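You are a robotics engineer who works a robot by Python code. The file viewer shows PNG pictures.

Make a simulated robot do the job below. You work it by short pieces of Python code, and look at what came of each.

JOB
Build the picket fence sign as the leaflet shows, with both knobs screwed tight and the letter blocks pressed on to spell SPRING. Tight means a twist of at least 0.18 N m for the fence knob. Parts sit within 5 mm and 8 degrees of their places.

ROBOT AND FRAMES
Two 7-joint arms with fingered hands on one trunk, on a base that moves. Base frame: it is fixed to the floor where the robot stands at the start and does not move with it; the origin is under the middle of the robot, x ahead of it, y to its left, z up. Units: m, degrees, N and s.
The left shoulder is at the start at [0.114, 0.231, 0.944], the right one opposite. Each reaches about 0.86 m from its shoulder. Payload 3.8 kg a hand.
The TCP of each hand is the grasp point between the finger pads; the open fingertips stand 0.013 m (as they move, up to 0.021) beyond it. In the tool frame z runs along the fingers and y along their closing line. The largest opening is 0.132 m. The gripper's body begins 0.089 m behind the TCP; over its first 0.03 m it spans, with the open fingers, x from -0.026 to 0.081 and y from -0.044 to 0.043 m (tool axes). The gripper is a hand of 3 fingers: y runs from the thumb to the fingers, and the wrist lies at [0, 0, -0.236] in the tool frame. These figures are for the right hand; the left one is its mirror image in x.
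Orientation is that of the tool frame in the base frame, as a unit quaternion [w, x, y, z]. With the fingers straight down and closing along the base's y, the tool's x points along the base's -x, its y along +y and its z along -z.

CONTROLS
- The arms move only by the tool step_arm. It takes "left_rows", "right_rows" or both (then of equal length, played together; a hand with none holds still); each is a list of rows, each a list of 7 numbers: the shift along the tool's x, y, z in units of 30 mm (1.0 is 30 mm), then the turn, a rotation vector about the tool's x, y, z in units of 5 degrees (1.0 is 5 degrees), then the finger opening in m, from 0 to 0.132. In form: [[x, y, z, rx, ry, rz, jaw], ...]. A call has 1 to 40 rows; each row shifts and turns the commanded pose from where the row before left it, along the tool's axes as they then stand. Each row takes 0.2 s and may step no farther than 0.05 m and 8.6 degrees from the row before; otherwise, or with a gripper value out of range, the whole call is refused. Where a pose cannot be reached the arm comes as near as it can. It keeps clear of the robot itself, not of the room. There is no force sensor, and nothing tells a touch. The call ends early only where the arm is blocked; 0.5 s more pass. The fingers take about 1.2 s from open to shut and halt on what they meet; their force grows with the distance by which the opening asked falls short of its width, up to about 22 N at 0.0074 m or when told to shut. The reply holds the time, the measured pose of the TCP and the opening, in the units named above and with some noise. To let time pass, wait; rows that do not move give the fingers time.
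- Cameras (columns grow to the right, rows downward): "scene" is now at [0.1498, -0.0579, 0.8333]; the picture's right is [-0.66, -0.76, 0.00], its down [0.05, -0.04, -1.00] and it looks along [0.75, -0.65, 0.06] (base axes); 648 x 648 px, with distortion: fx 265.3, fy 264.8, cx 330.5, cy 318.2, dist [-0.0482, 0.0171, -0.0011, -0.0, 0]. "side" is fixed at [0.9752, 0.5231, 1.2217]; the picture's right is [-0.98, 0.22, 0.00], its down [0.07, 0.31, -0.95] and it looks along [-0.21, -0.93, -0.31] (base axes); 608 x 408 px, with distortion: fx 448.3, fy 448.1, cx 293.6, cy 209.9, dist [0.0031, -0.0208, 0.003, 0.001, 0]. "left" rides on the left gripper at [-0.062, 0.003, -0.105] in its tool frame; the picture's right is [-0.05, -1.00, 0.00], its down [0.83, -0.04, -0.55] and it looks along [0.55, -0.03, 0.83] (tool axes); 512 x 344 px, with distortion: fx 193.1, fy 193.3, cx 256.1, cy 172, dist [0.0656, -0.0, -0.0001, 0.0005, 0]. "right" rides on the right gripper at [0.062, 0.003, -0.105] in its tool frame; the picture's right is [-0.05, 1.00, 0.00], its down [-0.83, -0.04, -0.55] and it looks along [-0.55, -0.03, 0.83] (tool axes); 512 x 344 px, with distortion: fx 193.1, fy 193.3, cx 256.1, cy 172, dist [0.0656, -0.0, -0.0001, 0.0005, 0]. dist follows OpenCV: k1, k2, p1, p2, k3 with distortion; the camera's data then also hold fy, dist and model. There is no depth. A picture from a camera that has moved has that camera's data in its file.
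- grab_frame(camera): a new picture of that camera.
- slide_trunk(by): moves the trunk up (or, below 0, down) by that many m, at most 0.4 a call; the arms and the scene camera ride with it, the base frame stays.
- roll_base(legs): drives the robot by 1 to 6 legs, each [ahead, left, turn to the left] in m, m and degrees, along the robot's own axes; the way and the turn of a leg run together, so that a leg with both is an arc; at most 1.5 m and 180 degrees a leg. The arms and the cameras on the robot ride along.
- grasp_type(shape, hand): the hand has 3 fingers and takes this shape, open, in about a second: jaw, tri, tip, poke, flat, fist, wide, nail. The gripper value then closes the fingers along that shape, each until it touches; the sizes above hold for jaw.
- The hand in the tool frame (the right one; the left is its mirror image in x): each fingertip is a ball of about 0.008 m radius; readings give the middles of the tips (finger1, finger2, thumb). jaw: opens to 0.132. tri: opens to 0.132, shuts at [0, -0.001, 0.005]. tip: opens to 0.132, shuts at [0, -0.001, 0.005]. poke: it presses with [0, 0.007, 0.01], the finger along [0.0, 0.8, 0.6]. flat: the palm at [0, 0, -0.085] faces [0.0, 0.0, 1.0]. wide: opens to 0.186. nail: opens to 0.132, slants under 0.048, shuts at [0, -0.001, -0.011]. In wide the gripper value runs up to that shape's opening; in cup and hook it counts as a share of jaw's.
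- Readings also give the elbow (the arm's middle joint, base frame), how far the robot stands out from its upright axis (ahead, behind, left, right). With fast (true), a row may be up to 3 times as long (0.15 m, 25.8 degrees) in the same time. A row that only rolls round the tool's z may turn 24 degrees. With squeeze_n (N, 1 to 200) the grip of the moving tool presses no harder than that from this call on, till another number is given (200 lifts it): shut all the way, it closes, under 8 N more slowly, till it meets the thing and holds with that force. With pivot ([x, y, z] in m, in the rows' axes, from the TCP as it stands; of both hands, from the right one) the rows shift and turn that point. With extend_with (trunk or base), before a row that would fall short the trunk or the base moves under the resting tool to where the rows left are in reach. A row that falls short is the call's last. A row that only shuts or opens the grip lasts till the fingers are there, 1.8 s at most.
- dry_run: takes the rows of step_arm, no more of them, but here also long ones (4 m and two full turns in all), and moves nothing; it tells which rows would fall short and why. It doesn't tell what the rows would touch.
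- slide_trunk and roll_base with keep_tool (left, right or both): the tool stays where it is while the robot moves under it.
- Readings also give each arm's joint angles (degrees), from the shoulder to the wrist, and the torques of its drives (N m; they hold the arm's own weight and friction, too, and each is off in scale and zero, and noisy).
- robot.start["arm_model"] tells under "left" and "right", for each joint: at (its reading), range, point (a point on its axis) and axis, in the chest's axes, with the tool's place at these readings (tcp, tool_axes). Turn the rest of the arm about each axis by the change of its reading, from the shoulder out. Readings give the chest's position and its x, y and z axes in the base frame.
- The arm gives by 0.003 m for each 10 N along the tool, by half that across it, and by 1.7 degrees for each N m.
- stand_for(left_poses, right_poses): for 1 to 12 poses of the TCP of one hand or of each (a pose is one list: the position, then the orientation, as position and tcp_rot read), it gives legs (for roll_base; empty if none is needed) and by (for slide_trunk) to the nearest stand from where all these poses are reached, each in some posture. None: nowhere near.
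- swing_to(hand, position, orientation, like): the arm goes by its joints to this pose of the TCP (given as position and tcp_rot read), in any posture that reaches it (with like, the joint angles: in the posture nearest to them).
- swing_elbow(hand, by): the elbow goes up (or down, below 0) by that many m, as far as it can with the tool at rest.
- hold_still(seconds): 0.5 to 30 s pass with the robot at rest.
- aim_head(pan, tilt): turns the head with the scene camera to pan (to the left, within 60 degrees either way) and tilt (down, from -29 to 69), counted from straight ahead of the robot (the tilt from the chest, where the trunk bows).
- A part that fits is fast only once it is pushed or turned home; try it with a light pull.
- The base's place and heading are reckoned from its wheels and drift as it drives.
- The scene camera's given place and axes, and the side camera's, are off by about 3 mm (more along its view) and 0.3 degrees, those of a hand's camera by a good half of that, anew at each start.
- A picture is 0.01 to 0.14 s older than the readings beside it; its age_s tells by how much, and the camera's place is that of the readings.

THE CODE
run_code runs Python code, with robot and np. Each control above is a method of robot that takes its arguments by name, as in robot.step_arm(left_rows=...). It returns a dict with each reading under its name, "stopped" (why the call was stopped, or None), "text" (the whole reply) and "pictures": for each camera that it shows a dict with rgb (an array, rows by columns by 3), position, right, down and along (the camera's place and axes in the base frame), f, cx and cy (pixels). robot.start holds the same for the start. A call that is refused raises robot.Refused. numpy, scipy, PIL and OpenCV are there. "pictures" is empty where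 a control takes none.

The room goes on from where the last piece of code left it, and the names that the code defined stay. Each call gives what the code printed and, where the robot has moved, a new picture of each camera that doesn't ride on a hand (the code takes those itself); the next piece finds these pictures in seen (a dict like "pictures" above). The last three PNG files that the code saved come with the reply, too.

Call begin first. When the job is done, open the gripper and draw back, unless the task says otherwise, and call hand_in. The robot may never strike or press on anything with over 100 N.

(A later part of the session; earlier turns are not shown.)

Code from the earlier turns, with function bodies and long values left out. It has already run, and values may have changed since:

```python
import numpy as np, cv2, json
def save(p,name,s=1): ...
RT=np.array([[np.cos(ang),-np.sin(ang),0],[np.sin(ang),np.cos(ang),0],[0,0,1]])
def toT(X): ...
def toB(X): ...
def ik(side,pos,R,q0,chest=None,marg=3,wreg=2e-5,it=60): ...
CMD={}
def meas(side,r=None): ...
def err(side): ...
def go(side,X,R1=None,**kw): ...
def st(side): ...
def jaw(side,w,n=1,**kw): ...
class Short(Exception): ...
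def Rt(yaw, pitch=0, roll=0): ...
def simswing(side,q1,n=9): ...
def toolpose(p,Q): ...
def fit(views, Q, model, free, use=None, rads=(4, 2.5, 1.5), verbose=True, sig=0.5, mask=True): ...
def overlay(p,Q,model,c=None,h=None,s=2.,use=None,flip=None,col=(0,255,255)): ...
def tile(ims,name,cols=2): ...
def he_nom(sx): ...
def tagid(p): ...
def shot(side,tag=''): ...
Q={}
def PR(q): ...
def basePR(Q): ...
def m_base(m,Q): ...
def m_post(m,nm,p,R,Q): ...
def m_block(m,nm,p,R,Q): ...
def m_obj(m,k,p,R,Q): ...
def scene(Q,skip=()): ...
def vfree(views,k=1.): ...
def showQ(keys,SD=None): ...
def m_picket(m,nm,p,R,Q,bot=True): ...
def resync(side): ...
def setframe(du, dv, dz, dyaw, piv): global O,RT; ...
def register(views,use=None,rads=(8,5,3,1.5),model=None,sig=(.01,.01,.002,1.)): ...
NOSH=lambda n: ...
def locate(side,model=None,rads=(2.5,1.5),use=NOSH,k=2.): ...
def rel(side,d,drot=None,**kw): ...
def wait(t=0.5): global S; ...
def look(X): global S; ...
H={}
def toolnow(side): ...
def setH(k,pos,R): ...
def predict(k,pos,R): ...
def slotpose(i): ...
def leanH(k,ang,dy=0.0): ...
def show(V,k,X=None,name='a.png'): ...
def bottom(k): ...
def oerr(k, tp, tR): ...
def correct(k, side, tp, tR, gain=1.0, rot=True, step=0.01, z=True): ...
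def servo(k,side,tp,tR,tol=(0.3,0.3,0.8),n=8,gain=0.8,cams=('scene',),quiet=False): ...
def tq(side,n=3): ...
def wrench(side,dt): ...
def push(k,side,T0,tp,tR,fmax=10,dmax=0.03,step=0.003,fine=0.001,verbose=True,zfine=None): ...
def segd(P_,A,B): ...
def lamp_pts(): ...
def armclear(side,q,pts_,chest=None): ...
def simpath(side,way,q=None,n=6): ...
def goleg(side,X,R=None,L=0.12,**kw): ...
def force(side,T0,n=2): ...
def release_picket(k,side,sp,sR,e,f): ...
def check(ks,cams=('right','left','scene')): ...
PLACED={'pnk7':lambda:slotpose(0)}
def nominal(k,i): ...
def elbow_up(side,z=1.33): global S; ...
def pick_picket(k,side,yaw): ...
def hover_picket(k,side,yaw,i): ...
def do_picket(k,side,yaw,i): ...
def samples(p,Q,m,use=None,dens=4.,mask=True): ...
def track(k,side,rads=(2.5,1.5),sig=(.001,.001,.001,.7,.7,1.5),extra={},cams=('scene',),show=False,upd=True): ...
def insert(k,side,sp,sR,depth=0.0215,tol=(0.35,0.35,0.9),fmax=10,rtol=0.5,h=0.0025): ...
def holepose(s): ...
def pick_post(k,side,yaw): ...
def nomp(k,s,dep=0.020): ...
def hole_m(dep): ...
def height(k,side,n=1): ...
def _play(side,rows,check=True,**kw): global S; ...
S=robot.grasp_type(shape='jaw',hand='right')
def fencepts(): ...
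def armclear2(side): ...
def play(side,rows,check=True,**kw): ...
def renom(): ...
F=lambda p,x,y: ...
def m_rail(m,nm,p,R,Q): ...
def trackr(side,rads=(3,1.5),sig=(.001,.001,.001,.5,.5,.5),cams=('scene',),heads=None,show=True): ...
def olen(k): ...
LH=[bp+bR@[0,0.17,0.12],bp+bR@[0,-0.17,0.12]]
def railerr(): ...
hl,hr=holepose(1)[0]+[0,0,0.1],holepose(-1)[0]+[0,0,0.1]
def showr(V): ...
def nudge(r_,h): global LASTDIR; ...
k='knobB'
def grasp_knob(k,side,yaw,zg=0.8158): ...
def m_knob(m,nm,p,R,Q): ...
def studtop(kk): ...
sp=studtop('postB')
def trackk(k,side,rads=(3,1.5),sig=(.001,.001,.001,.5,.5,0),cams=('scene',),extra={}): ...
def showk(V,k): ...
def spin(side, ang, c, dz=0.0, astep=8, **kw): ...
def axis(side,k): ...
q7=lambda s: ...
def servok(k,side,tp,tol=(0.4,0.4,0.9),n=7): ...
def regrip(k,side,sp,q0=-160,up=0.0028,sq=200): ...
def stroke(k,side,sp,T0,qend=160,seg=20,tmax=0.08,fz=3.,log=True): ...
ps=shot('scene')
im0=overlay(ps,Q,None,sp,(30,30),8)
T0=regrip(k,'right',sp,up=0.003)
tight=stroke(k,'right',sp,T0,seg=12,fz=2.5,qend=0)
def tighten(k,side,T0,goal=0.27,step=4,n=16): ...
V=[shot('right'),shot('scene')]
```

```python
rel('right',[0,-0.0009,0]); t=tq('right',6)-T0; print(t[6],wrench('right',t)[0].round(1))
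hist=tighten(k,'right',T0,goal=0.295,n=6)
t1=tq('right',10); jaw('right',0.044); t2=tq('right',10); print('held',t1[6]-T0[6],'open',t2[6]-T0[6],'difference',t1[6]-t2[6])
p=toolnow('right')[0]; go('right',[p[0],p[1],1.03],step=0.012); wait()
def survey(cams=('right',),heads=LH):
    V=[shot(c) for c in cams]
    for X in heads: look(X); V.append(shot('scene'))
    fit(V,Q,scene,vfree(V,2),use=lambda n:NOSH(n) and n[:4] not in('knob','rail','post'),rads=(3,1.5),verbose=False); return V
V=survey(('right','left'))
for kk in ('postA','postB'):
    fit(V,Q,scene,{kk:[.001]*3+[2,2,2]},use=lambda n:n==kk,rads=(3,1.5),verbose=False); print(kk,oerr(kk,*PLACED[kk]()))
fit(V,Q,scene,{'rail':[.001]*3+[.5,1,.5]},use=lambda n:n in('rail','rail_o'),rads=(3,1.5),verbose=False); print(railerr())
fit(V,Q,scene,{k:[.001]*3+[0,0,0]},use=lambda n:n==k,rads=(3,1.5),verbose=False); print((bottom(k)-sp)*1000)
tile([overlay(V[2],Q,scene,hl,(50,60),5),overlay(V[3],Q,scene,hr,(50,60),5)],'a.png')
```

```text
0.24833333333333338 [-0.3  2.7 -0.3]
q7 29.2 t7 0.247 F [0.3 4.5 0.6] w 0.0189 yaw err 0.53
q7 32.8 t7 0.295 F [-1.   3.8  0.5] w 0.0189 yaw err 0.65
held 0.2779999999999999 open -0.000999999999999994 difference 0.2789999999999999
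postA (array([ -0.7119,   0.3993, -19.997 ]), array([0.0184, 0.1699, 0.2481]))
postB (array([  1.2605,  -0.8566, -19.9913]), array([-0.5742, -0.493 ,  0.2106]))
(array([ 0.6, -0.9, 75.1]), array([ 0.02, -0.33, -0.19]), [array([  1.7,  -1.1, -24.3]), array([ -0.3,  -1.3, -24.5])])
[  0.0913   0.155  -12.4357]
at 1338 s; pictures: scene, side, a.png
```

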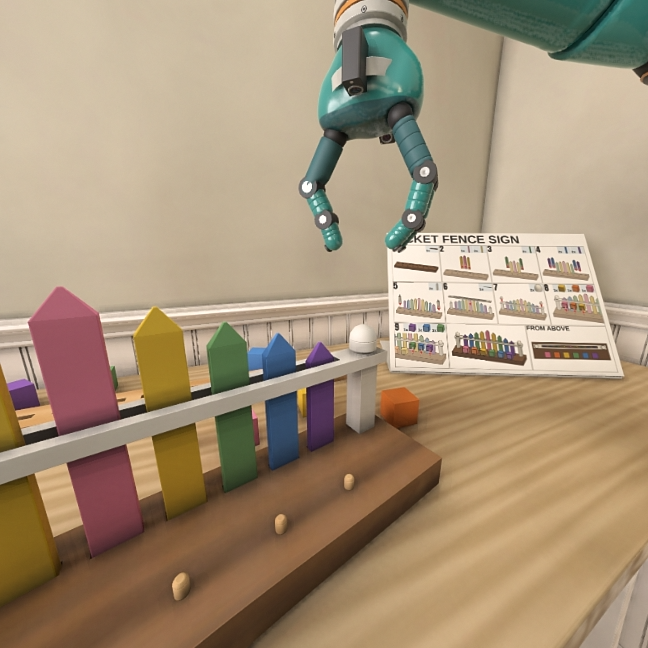

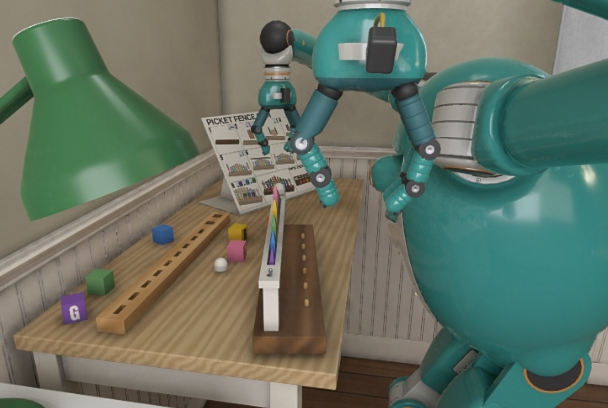

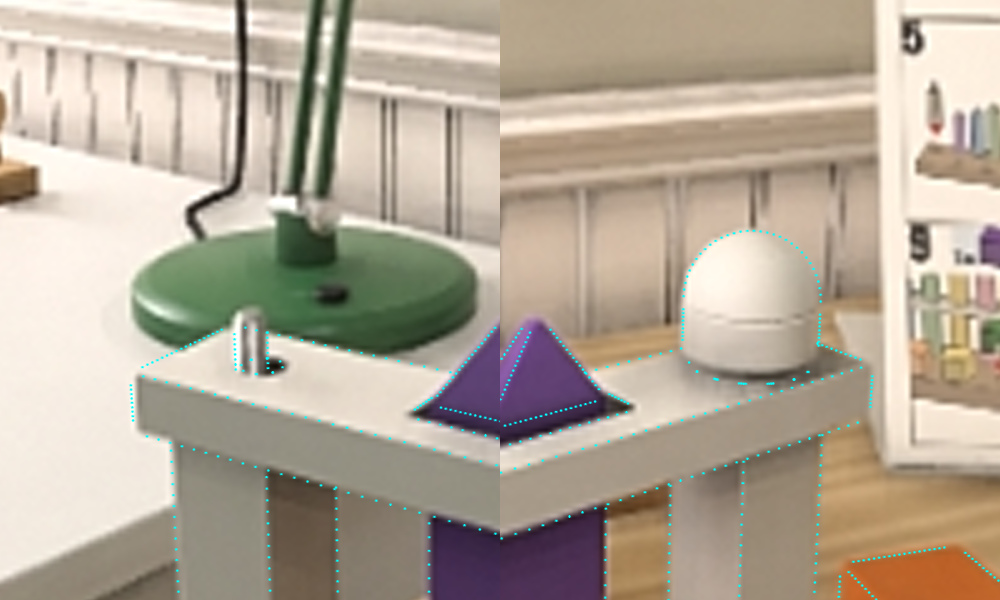

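```python
nomp('postB',-1); KB=Q['knobB'].copy()
k='knobA'
spin('right',q7('right')-60,toolnow('right')[0]); 
goleg('right',[0.27,-0.40,1.03],Rt(90)); goleg('right',[Q[k][0]+0.002,Q[k][1],1.03],Rt(90)); elbow_up('right',1.24); go('right',[Q[k][0]+0.002,Q[k][1],0.93],step=0.02); wait(); st('right')
pos,R,p=locate('right',use=lambda n:NOSH(n) and n[:4]!='knob'); save(overlay(p,Q,scene,s=2),'a.png')
```

```text
right T [ 0.272  -0.2804  0.9327] err mm [-1.   1.5  2.7] deg [0.22 0.13 0.3 ] w 0.0439 q [112.7, 37.5, -77.4, 88.0, -82.8, 88.1, 75.3] elb [ 0.17 -0.56  1.17]
at 1344 s; pictures: scene, side, a.png
```

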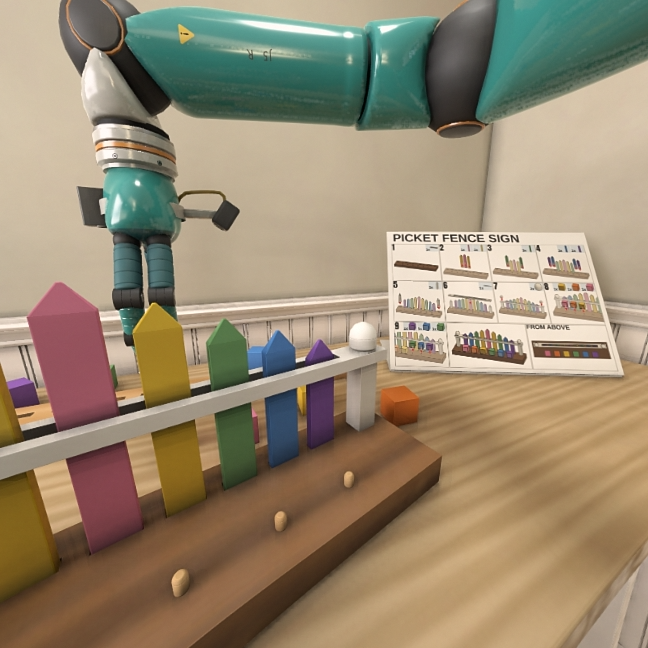

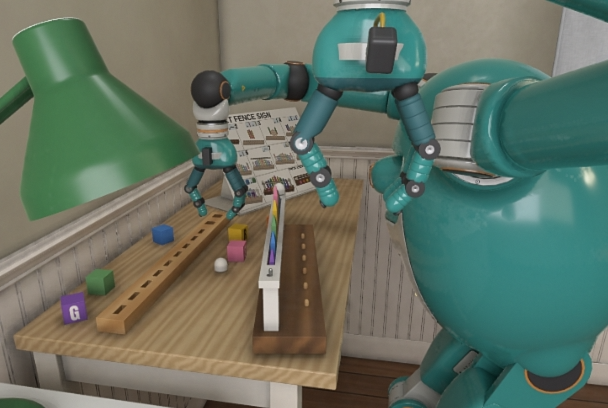

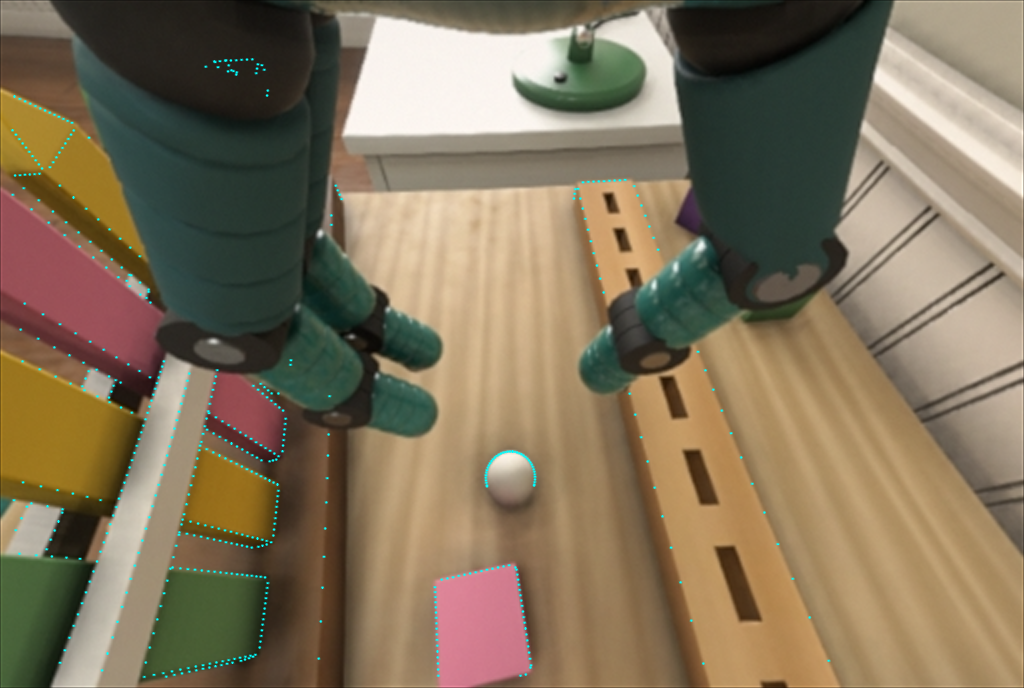

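```python
elbow_up('right',1.22)
p=grasp_knob(k,'right',90); st('right')
rel('right',[0,0,-0.0005])
jaw('right',0.0,squeeze_n=7); jaw('right',0.0,n=3,squeeze_n=12); print(S['right_gripper_width'],S['right_fingertips'])
rel('right',[0,0,0.03],step=0.006); p=toolnow('right')[0]; go('right',[p[0],p[1],1.0],step=0.02)
sp=studtop('postA'); print(sp,holepose(1)[0])
goleg('right',[0.24,-0.14,1.0],Rt(170)); goleg('right',[0.19,-0.07,1.0],Rt(250)); goleg('right',[sp[0],sp[1],1.0],Rt(300)); elbow_up('right',1.25); look(sp)
spin('right',q7('right')+158,axis('right',k))
predict(k,*toolnow('right')); go('right',toolnow('right')[0]+sp+[0,0,0.008]-bottom(k),step=0.01); wait(); st('right')
H[k]=(np.array([0.0004,0.0027,0.0005]),H[k][1])
V,SD=trackk(k,'right',rads=(4,2.5,1.5),sig=(.001,.001,.0015,.5,.5,0)); print((bottom(k)-sp)*1000,H[k][0]*1000)
V=servok(k,'right',sp+[0,0,0.003]); showk(V,k)
```

```text
grasp err [-2.7  2.8 22.9] knob moved [ 0.2 -0.3]
 grasp err [ 0.1  0.4 22.9] knob moved [-0. -0.]
 at [-0.4 -0.   0.9] [-0.   0.3 -0.1]
right T [ 0.2727 -0.2834  0.8144] err mm [-1.9  0.9  1.2] deg [0.13 0.19 0.3 ] w 0.0439 q [112.0, 33.6, -96.9, 85.9, -82.3, 68.3, 74.4] elb [ 0.17 -0.54  1.16]
0.0207 [[0.012, 0.0185, 0.0056], [-0.0116, 0.0188, 0.0045], [0.0006, -0.0182, 0.004]]
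[ 0.1046 -0.0481  0.9325] [ 0.105  -0.0484  0.833 ]
right T [ 0.1026 -0.0484  0.9575] err mm [-1.5  1.2  2.4] deg [0.1  0.23 0.1 ] w 0.02 q [130.2, 1.2, -79.5, 71.1, -73.5, 84.2, -155.4] elb [ 0.11 -0.35  1.22]
[-1.3067  1.8551 12.545 ] [-0.6314  2.493  -0.5498]
  servo [-1.28  1.82  9.47] [-0.2  0.6] [-0.7  2.5 -0.5]
  servo [-0.13  0.63  1.97] [-0.2  0.5] [-0.8  2.6 -0.4]
  servo [ 0.1  -0.51  0.3 ] [-0.3  0.5] [-0.9  2.5 -0.3]
  servo [ 0.04 -0.5   0.37] [-0.3  0.4] [-0.9  2.5 -0.3]
  servo [-0.76  0.24 -0.66] [-0.4  0.3] [-0.8  2.6 -0.4]
  servo [ 0.05  0.48 -0.36] [-0.4  0.3] [-0.9  2.5 -0.2]
  servo [ 2.93 -0.29 -0.06] [-0.4  0.8] [-1.1  2.7 -0.1]
<string>:35: RuntimeWarning: invalid value encountered in cast
at 1381 s; pictures: scene, side, a.png
```

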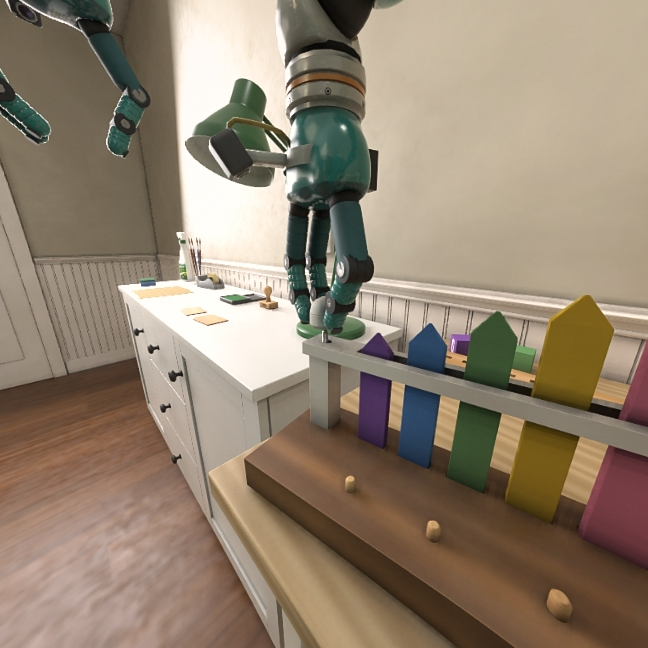

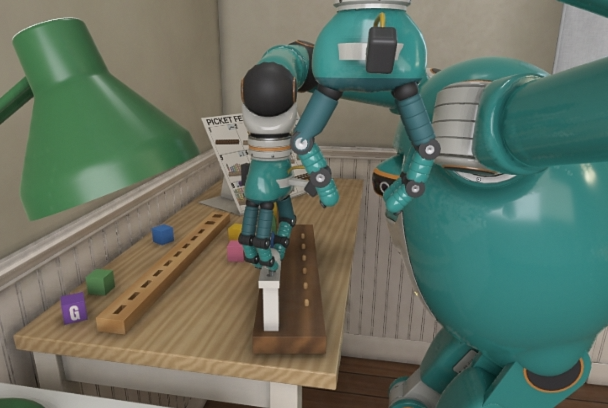

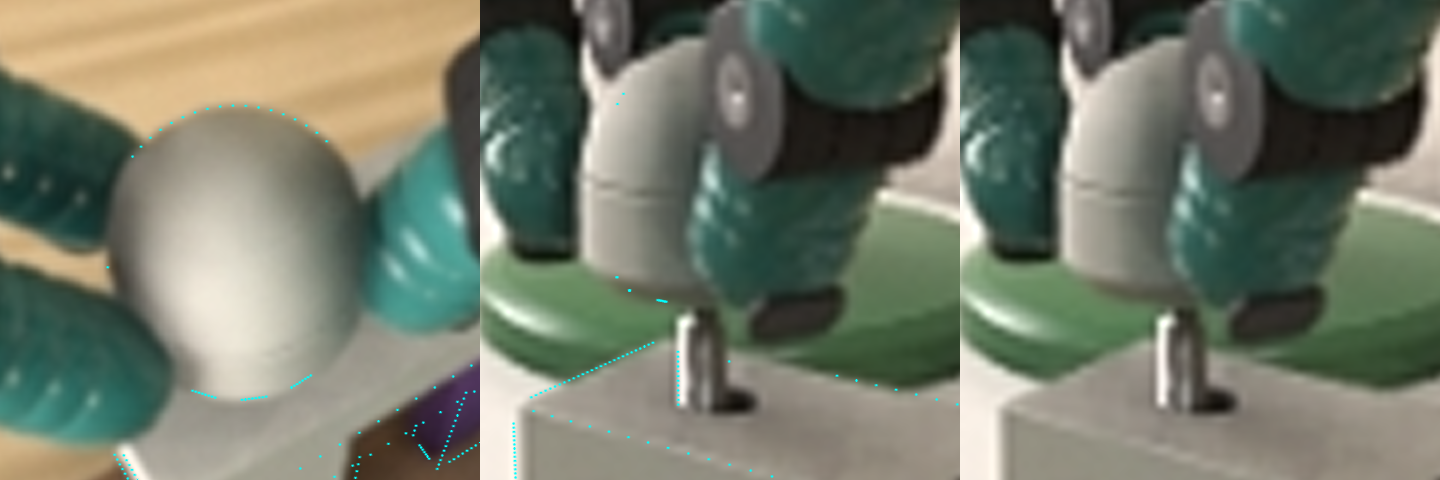

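```python
jaw('left',0.12)
rel('right',[0,0,0.002]); spin('right',q7('right')+100,axis('right',k)); wait()
H[k]=(np.array([0.0,0.0027,0.0]),H[k][1])
def trackk(k,side,rads=(3,1.5),sig=(.0008,.0008,.001,.3,.3,0),cams=('scene','left'),extra={}):
    V=[shot(side)]+[shot(c) for c in cams]; predict(k,*toolpose(V[0],Q))
    fit(V,Q,scene,vfree(V,1.5),use=lambda n:n[:len(k)]!=k and NOSH(n),rads=(3,1.5),verbose=False)
    predict(k,*toolpose(V[0],Q)); Q[k][3:]=0
    SD=fit(V,Q,scene,{k:list(sig),**extra},use=lambda n:n==k,rads=rads,verbose=False); setH(k,*toolpose(V[0],Q)); return V,SD
V=servok(k,'right',sp+[0,0,0.003],tol=(0.5,0.5,1.0))
tile([overlay(V[0],Q,scene,Q[k][:3],(60,60),4),overlay(V[1],Q,scene,Q[k][:3]-[0,0,0.01],(30,30),8),overlay(V[2],Q,scene,Q[k][:3]-[0,0,0.01],(24,24),10)],'a.png',3)
```

```text
servo [-0.13 -0.33  3.52] [0. 0.] [-0.3  3.  -1.2]
  servo [-0.92  0.36  1.33] [0. 0.] [-0.3  3.  -1.2]
  servo [ 0.53  0.43 -1.04] [0. 0.] [-0.3  3.  -1.3]
  servo [-0.05 -0.33  0.05] [-0. -0.] [-0.3  3.1 -1.3]
at 1388 s; pictures: scene, side, a.png
```

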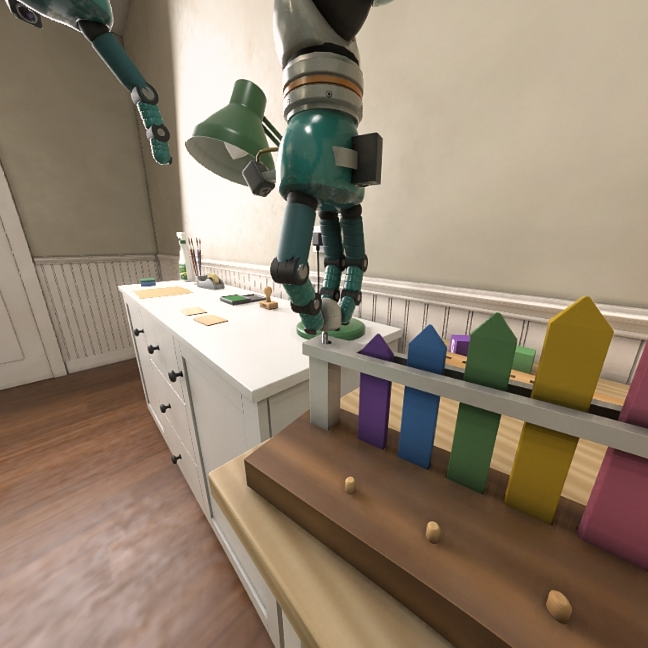

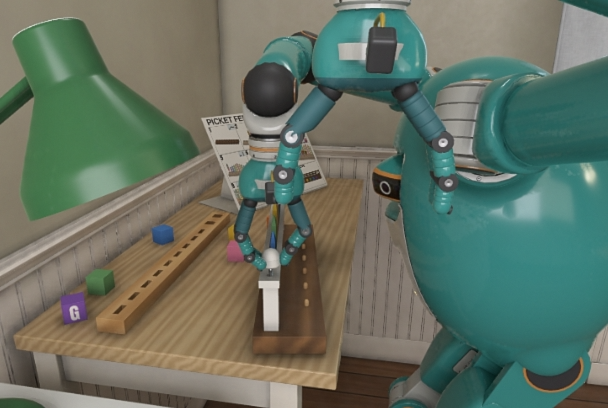

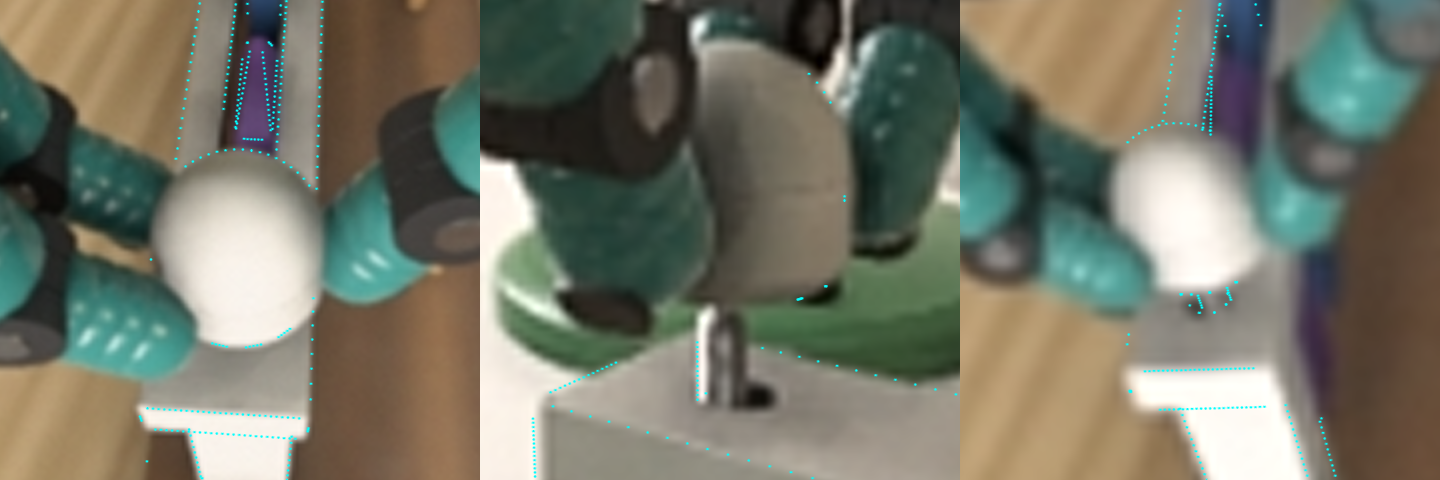

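```python
T0=tq('right',5)
for i in range(16):
    rel('right',[0,0,-0.001]); f=force('right',T0); pos,R=meas('right'); predict(k,toT(pos),RT.T@R); b=(bottom(k)-sp)*1000
    if -f[0][2]>3: break
print(i,b.round(1),f[0].round(1))
V,SD=trackk(k,'right'); b=(bottom(k)-sp)*1000; print(b)
if b[2]>-6: raise Short('knob not on the stud')
def stroke(k,side,sp,T0,qend=160,seg=20,tmax=0.09,fz=3.,log=True):
    out=[]
    while q7(side)<qend-3:
        a=min(seg,qend-q7(side)); spin(side,-a,axis(side,k),astep=7); t=tq(side,3)-T0; f=wrench(side,t)
        pos,R,p=locate(side,use=lambda n:NOSH(n) and n[:4]!='knob',k=1.); b=(pos+R@[0,0.0027,0]-sp)*1000
        out.append('%.0f:%.2f/%.0fN/%s'%(q7(side),t[6],f[0][2],' '.join('%.1f'%v for v in b)))
        if abs(t[6])>tmax: print(*out,sep=' | '); return True
        if np.abs(b[:2]).max()>3.5: print(*out,sep=' | '); raise Short('knob off axis')
        dz=np.clip((-f[0][2]-fz)*0.00025,-0.001,0.001); dl=np.clip(-b[:2]/1000*0.5,-0.0007,0.0007)*(np.abs(b[:2])>0.9)
        if abs(dz)>0.0004 or dl.any(): rel(side,np.r_[dl,dz])
    print(*out,sep=' | '); return False
stroke(k,'right',sp,T0,seg=33,fz=3.5)
V=[shot('right'),shot('scene')]; fit(V,Q,scene,vfree(V,2),use=lambda n:NOSH(n) and n[:4]!='knob',rads=(3,1.5),verbose=False); showk(V,k)
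```

```text
12 [-0.8 -1.5 -8.3] [-0.2  0.4 -3.8]
[-0.2333 -1.6176 -8.8932]
-69:0.04/-4N/-0.3 0.2 2.7 | -37:0.03/-5N/-0.8 -0.1 3.0 | -7:0.02/-4N/-0.0 0.2 2.6 | 24:0.03/-4N/0.6 0.5 4.4 | 54:0.03/-4N/-0.2 -0.4 3.7 | 82:0.03/-3N/-0.4 -0.3 3.8 | 110:-0.01/-2N/-0.5 -0.4 3.6 | 140:-0.01/1N/-0.6 0.7 3.1 | 156:0.03/-2N/-0.7 0.7 2.8 | 159:0.04/-2N/-0.7 0.5 2.7
at 1426 s; pictures: scene, side, a.png
```

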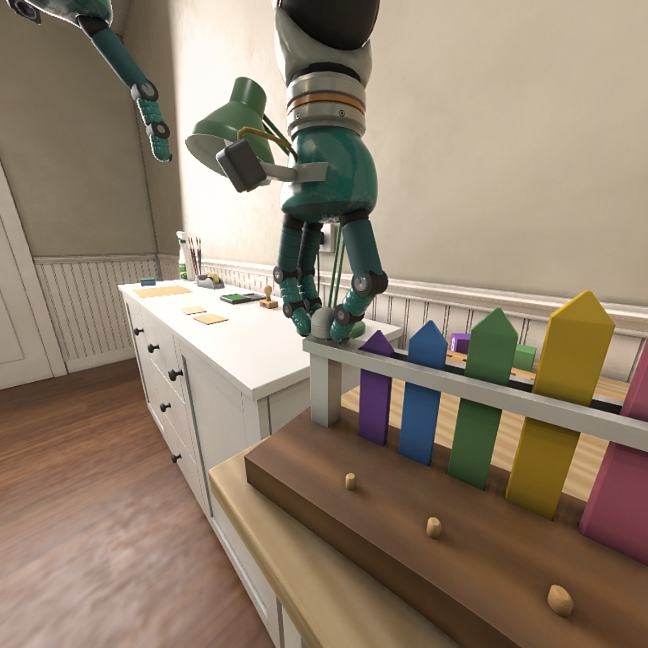

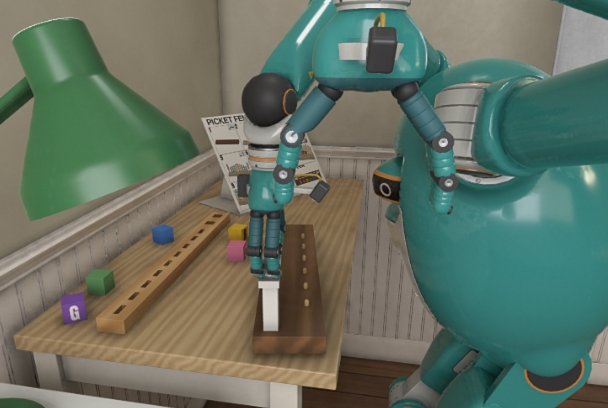

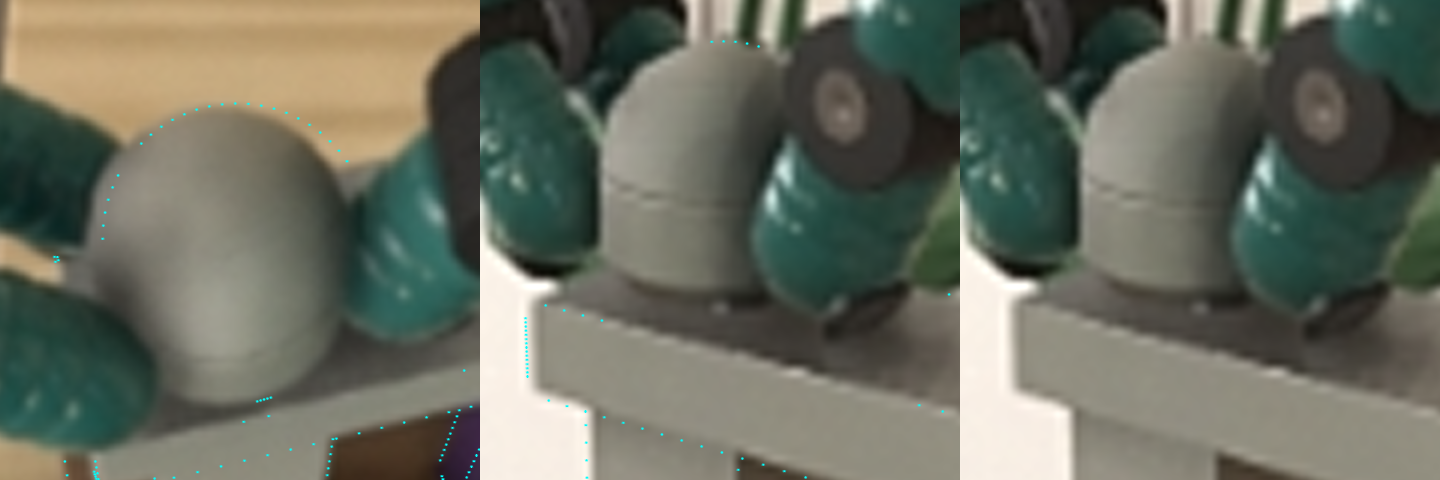

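```python
def regrip(k,side,sp,q0=-160,qm=-103,up=0.0026,sq=200):
    jaw(side,0.042)
    rel(side,[0,0,0.004]); spin(side,q7(side)-qm,axis(side,k),astep=8.3); wait()
    for i in range(4):
        V=[shot(side),shot('scene'),shot('left')]; fit(V,Q,scene,vfree(V,1.5),use=lambda n:NOSH(n) and n[:len(k)]!=k,rads=(3,1.5),verbose=False); pos,R=toolpose(V[0],Q)
        Q[k][:2]=sp[:2]; Q[k][3:]=0
        fit(V,Q,scene,{k:[.0005,.0005,.001,0,0,0]},use=lambda n:n==k,rads=(2.5,1.5),verbose=False)
        e=(pos+R@[0,0.0027,0]-Q[k][:3]-[0,0,up])*1000
        if (np.abs(e)<[0.6,0.6,0.8]).all() or i==3: break
        if np.abs(e).max()>8: raise Short('regrip')
        rel(side,-e/1000*0.85,step=0.002); wait()
    print(' regrip err',e.round(1),'knob',((bottom(k)-sp)*1000).round(1)); setH(k,pos,R)
    spin(side,q7(side)-q0,axis(side,k)); T0=tq(side,6)
    jaw(side,0.0,squeeze_n=7); jaw(side,0.0,n=3,squeeze_n=sq); f=force(side,T0); print(' gripped',S[side+'_gripper_width'],f[0].round(1))
    return T0
for n in range(2):
    Q[k][2]-=0.0007; T0=regrip(k,'right',sp); rel('right',[0,0,-0.001])
    tight=stroke(k,'right',sp,T0,seg=33,fz=3)
    if tight: break
    rel('right',[0,0,0.0007])
```

```text
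regrip err [ 0.4 -0.3  0.4] knob [ 0.2 -0.1 -9.7]
 gripped 0.0213 [-0.3 -0.7  1.1]
-126:-0.02/0N/0.9 -0.6 4.8 | -93:0.02/-4N/0.2 -1.0 5.1 | -61:-0.03/-0N/-0.2 -0.4 5.3 | -30:0.02/-4N/-0.4 0.3 4.5 | 1:0.02/-4N/-0.6 0.1 4.9 | 32:-0.02/-3N/-0.9 0.3 4.5 | 61:-0.04/-1N/-0.3 0.8 5.0 | 91:-0.01/-3N/0.7 0.5 3.8 | 119:0.02/-3N/0.7 0.5 4.6 | 147:0.00/-2N/0.7 0.2 4.6 | 157:-0.02/2N/0.9 0.1 4.7
 regrip err [-0.3 -0.2 -0.2] knob [  0.    0.  -11.3]
 gripped 0.0212 [-0.2 -0.8  1.2]
-125:-0.01/-3N/0.8 -0.8 4.4 | -93:0.00/-0N/1.2 -1.4 3.7 | -61:0.00/-2N/0.2 -0.8 3.0 | -30:-0.03/-0N/0.2 -1.0 4.2 | 1:0.01/-4N/-1.1 -0.3 3.4 | 32:0.02/-4N/-1.3 -0.5 4.4 | 62:0.03/-4N/0.0 1.2 3.2 | 92:-0.03/-0N/-0.2 0.9 2.7 | 120:-0.03/1N/0.5 -0.4 3.5 | 148:0.01/-2N/1.5 0.0 3.0 | 158:0.01/-3N/1.0 -0.5 3.5
at 1518 s; pictures: scene, side
```

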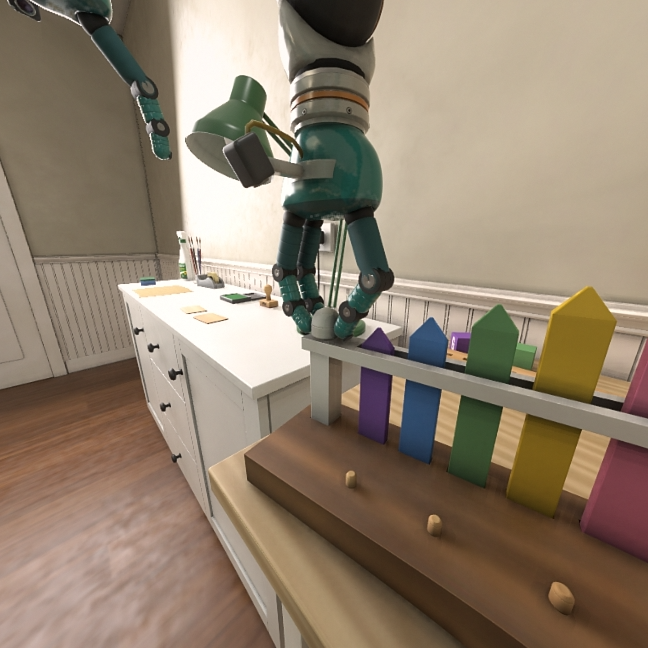

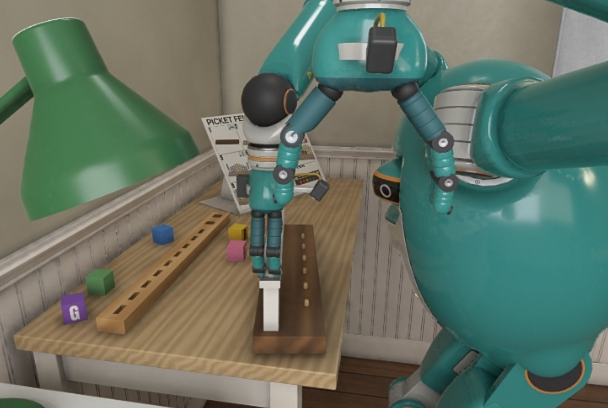

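```python
for n in range(2):
    Q[k][2]-=0.0006; T0=regrip(k,'right',sp); rel('right',[0,0,-0.001])
    tight=stroke(k,'right',sp,T0,seg=20,fz=3,tmax=0.08)
    if tight: break
    rel('right',[0,0,0.0007])
print(tight,q7('right'))
```

```text
regrip err [-0.1  0.1  0.4] knob [  0.4  -1.7 -11.9]
 gripped 0.0204 [-0.1 -0.4  1.1]
-138:-0.00/-4N/0.5 -0.5 4.1 | -119:-0.01/-2N/0.4 -0.7 4.4 | -99:-0.02/-1N/1.0 -0.7 4.5 | -80:0.03/-4N/0.3 0.0 3.2 | -60:0.03/-4N/-0.7 -0.2 3.3 | -41:0.02/-4N/-0.7 -1.3 2.8 | -22:-0.02/-1N/-0.8 -1.2 3.7 | -3:0.02/-2N/-0.8 -0.1 3.8 | 16:0.03/-2N/-1.3 -0.3 3.5 | 34:-0.01/-3N/0.0 -0.5 3.3 | 52:-0.01/-3N/-0.3 0.9 3.8 | 71:-0.00/-3N/-1.1 1.5 3.5 | 89:-0.04/-3N/-1.8 -1.3 3.9 | 106:0.00/-3N/0.7 1.4 3.0 | 123:-0.02/0N/2.0 0.1 3.4 | 141:0.01/-2N/0.1 0.2 2.9 | 157:0.04/-2N/0.3 1.1 1.4 | 159:0.04/-2N/0.3 1.0 0.9
 regrip err [-0.2 -0.1  0.1] knob [  0.3  -0.4 -13. ]
 gripped 0.0196 [ 0.1 -0.9  1. ]
-139:-0.03/-0N/0.2 0.1 3.5 | -119:-0.02/-0N/0.7 0.3 2.8 | -99:0.03/-4N/0.5 0.3 2.8 | -80:0.05/-2N/0.5 0.4 2.7 | -60:0.12/-5N/0.7 0.4 2.3
True -60.3
at 1605 s; pictures: scene, side
```

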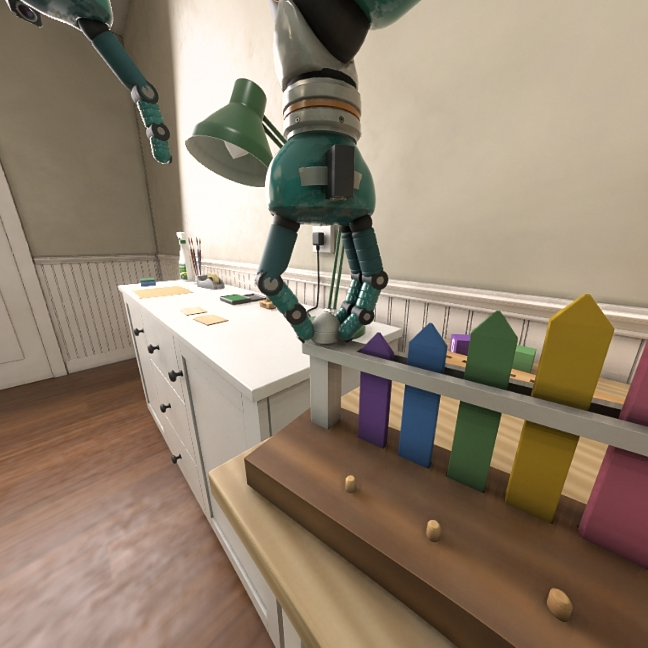

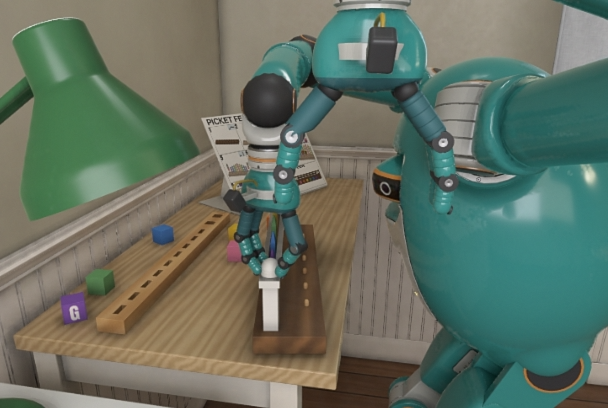

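```python
rel('right',[-0.0005,-0.0003,0.0009]); t=tq('right',6)-T0; print(t[6],wrench('right',t)[0].round(1))
hist=tighten(k,'right',T0,goal=0.29,n=18)
V=[shot('right'),shot('scene')]; fit(V,Q,scene,vfree(V,2),use=lambda n:NOSH(n) and n[:4]!='knob',rads=(3,1.5),verbose=False)
tile([overlay(V[1],Q,None,sp,(35,30),8),overlay(V[1],Q,scene,sp-[0,0,0.03],(60,60),4)],'a.png',2)
```

```text
0.08000000000000002 [ 2.1 -2.  -1.9]
q7 -56.5 t7 0.117 F [ 1.8 -1.1 -1. ] w 0.0193 yaw err 0.42
q7 -52.7 t7 0.125 F [ 1.3 -0.2 -3.5] w 0.0192 yaw err 0.50
q7 -48.8 t7 0.132 F [ 2.9  0.2 -0.5] w 0.0192 yaw err 0.30
q7 -45.1 t7 0.143 F [ 2.7 -1.3 -1.1] w 0.0192 yaw err 0.52
q7 -41.2 t7 0.160 F [ 3.3 -0.2 -0.4] w 0.0192 yaw err 0.40
q7 -37.6 t7 0.175 F [ 3.1 -0.2 -0.4] w 0.0192 yaw err 0.18
q7 -34.2 t7 0.187 F [ 3.7  0.7 -0.4] w 0.0193 yaw err 0.58
q7 -30.1 t7 0.205 F [ 3.4 -1.4 -1.1] w 0.0195 yaw err 0.54
q7 -26.4 t7 0.230 F [ 4.1 -0.7 -0.8] w 0.0195 yaw err 0.75
q7 -22.6 t7 0.238 F [ 4.   0.5 -0.6] w 0.0196 yaw err 0.50
q7 -18.8 t7 0.252 F [ 4.3  0.3 -1.3] w 0.0195 yaw err 0.83
q7 -15.0 t7 0.253 F [ 4.7  0.4 -0.5] w 0.0195 yaw err 0.59
q7 -11.3 t7 0.287 F [ 4.8  0.2 -0.4] w 0.0195 yaw err 0.80
q7 -7.4 t7 0.305 F [ 4.6  0.1 -0.6] w 0.0195 yaw err 0.78
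at 1641 s; pictures: scene, side, a.png
```

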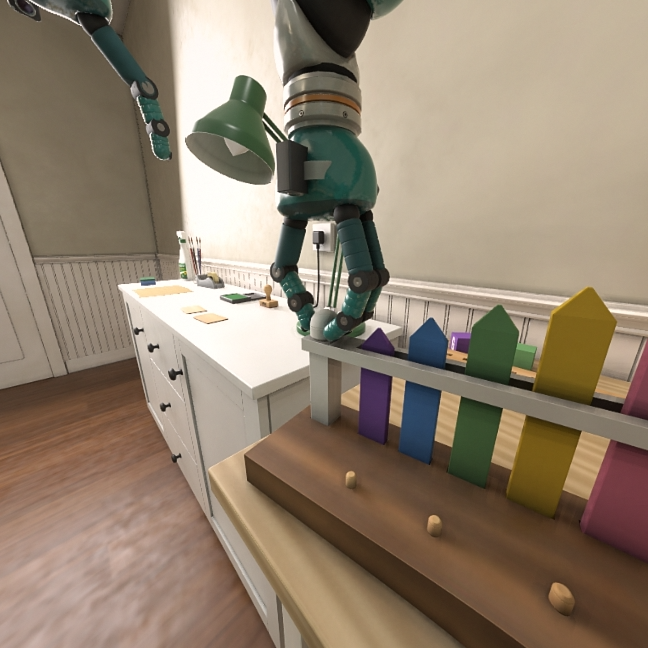

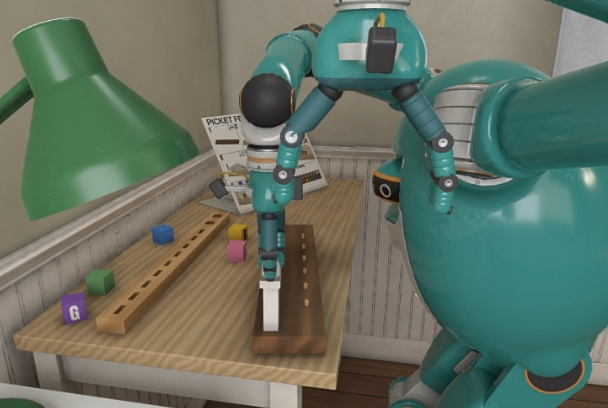

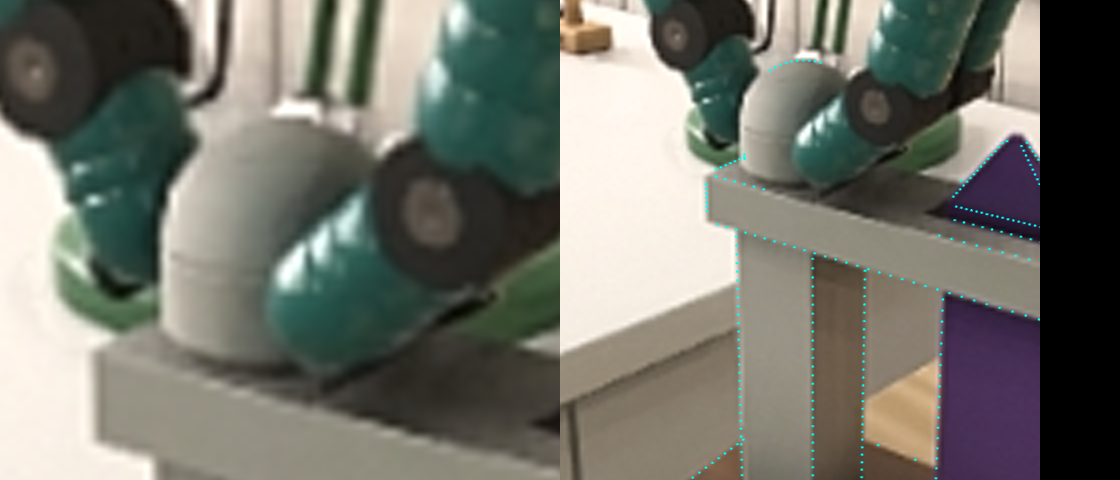

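```python
t1=tq('right',10); jaw('right',0.044); t2=tq('right',10); print('held',t1[6]-T0[6],'open',t2[6]-T0[6])
p=toolnow('right')[0]; go('right',[p[0],p[1],1.04],step=0.012); wait()
V=survey(('right','left'))
for kk in ('postA',):
    fit(V,Q,scene,{kk:[.001]*3+[2,2,2]},use=lambda n:n==kk,rads=(3,1.5),verbose=False); print(kk,oerr(kk,*PLACED[kk]()))
fit(V,Q,scene,{'rail':[.001]*3+[.5,1,.5]},use=lambda n:n in('rail','rail_o'),rads=(3,1.5),verbose=False); print(railerr())
fit(V,Q,scene,{k:[.001]*3+[0,0,0]},use=lambda n:n==k,rads=(3,1.5),verbose=False); print((bottom(k)-sp)*1000)
tile([overlay(V[2],Q,None,hl,(50,50),5),overlay(V[3],Q,None,hr,(50,50),5)],'a.png')
goleg('right',[0.2,-0.2,1.06],Rt(150)); goleg('right',[0.2,-0.45,1.08],Rt(90)); goleg('right',[0.15,-0.58,1.08],Rt(60)); st('right')
q0=np.array(S['right_joint angles']); ql=q0+[0,0,0,0,180,0,-180]; ql[5]=-q0[5]
q1,a,b=ik('right',CMD['right'][0],CMD['right'][1],ql); print(q1,a,b); simswing('right',q1)
def pegpose(i): p,R=basePR(Q); return p+R@[Q['bd'][9],(2.5-i)*0.06,0],R
for i in range(6):
    q,a,b=ik('right',toB(pegpose(i)[0]+[0,0,0.034]),Rt(10.9),[120,40,-85,110,100,-75,0]); print(i,pegpose(i)[0],q.round(0),round(a,4))
```

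```text
held 0.31233333333333335 open -0.023666666666666662
postA (array([ -0.323 ,   0.2652, -19.9985]), array([ 0.1797,  0.0575, -1.1579]))
(array([ 0.5, -0.7, 74.9]), array([-0.02, -0.69, -0.21]), [array([  1.5,  -0.4, -24.7]), array([ -0.3,  -0.8, -24.5])])
[  0.5558   0.2006 -12.8886]
right T [ 0.1474 -0.5771  1.0805] err mm [-2.6  2.9  0.5] deg [ 0.32 -0.02  0.43] w 0.0441 q [152.9, 97.6, -108.6, 122.8, -60.1, 93.5, 82.3] elb [-0.05 -0.8   1.28]
[ 152.6776   97.5465 -108.8306  122.4319  119.4478  -93.6817  -97.7187] 4.93518432831976e-08 1.3240699036582227e-05
0.00 tcp [ 0.15 -0.58  1.08] wrist [ 0.15 -0.58  1.32] elb [-0.05 -0.8   1.28]
0.12 tcp [ 0.14 -0.45  1.12] wrist [ 0.15 -0.58  1.32] elb [-0.05 -0.8   1.28]
0.25 tcp [ 0.15 -0.37  1.21] wrist [ 0.15 -0.58  1.32] elb [-0.05 -0.8   1.28]
0.38 tcp [ 0.21 -0.35  1.3 ] wrist [ 0.15 -0.58  1.32] elb [-0.05 -0.8   1.28]
0.50 tcp [ 0.29 -0.39  1.33] wrist [ 0.15 -0.58  1.32] elb [-0.05 -0.8   1.28]
0.62 tcp [ 0.35 -0.46  1.29] wrist [ 0.15 -0.58  1.32] elb [-0.05 -0.8   1.28]
0.75 tcp [ 0.35 -0.52  1.21] wrist [ 0.15 -0.58  1.32] elb [-0.05 -0.8   1.28]
0.88 tcp [ 0.27 -0.56  1.12] wrist [ 0.15 -0.58  1.32] elb [-0.05 -0.8   1.28]
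1.00 tcp [ 0.15 -0.58  1.08] wrist [ 0.15 -0.58  1.32] elb [-0.05 -0.8   1.28]
0 [ 0.0617 -0.1208  0.833 ] [123.   9. -88.  97.  97. -74.  12.] 0.0
1 [ 0.0731 -0.1797  0.833 ] [121.  19. -89. 109.  95. -73.  13.] 0.0
2 [ 0.0845 -0.2386  0.833 ] [119.  30. -90. 118.  93. -72.  13.] 0.0
3 [ 0.0958 -0.2975  0.833 ] [117.  40. -91. 126.  91. -72.   9.] 0.0
4 [ 0.1072 -0.3564  0.833 ] [114.  52. -92. 132.  89. -72.   4.] 0.0
5 [ 0.1185 -0.4153  0.833 ] [111.  64. -93. 136.  88. -72.  -5.] 0.0
at 1663 s; pictures: scene, side, a.png
```

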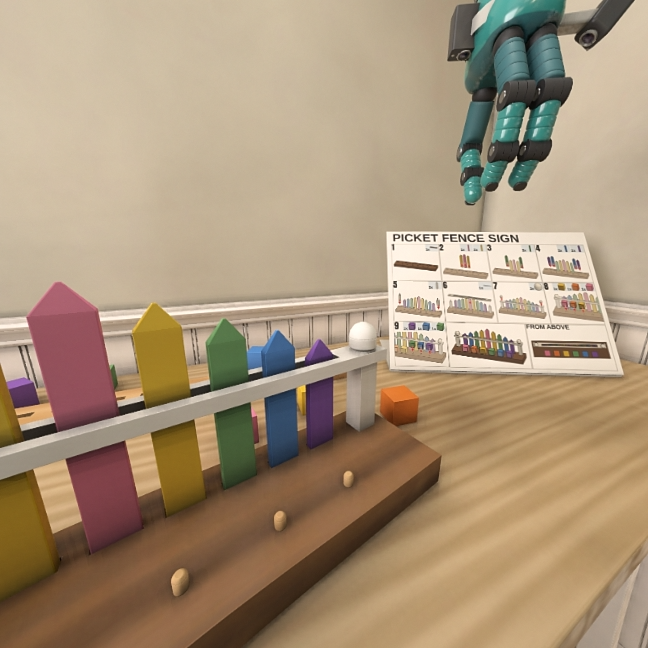

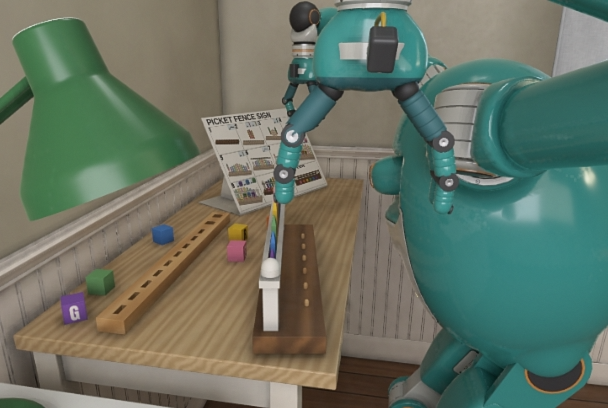

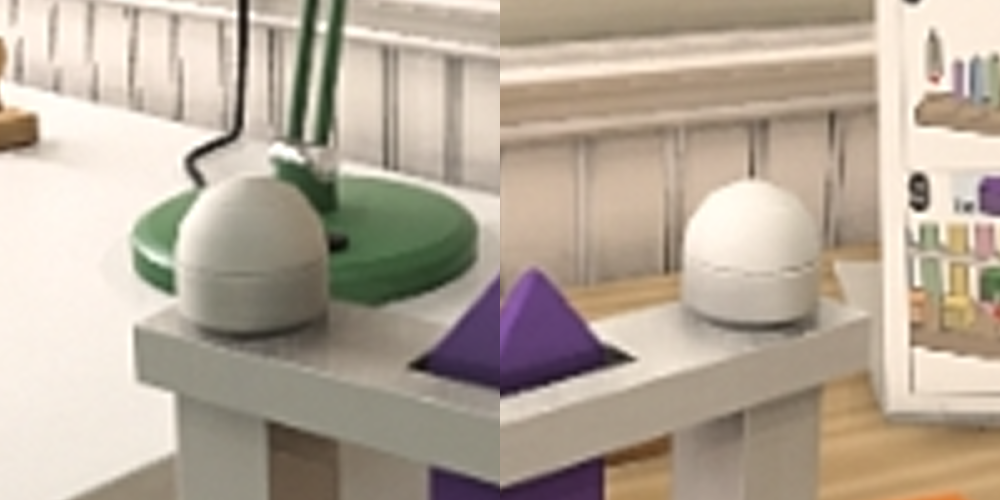

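```python
import inspect
look([0.3,-0.4,0.83])
V=[shot('right'),shot('scene'),shot('side'),shot('left')]
from PIL import Image
for p_,n_ in zip(V[:3],'abc'):
    im=Image.fromarray(p_['rgb']); im.resize((im.width*2,im.height*2),Image.LANCZOS).save(n_+'.png')
st('right'); st('left')
```

```text
right T [ 0.1475 -0.577   1.0804] err mm [-2.5  3.   0.4] deg [0.25 0.07 0.07] w 0.0441 q [152.8, 97.5, -108.6, 122.7, -60.1, 93.6, 82.7] elb [-0.05 -0.8   1.28]
left T [-0.03    0.1485  1.1111] err mm [-0.  -1.5  1.1] deg [ 0.2  -0.12  0.23] w 0.1177 q [115.6, 140.6, -61.6, 129.9, -53.2, 111.7, 27.7] elb [-0.29  0.23  1.22]
at 1664 s; pictures: scene, side, a.png, b.png, c.png
```

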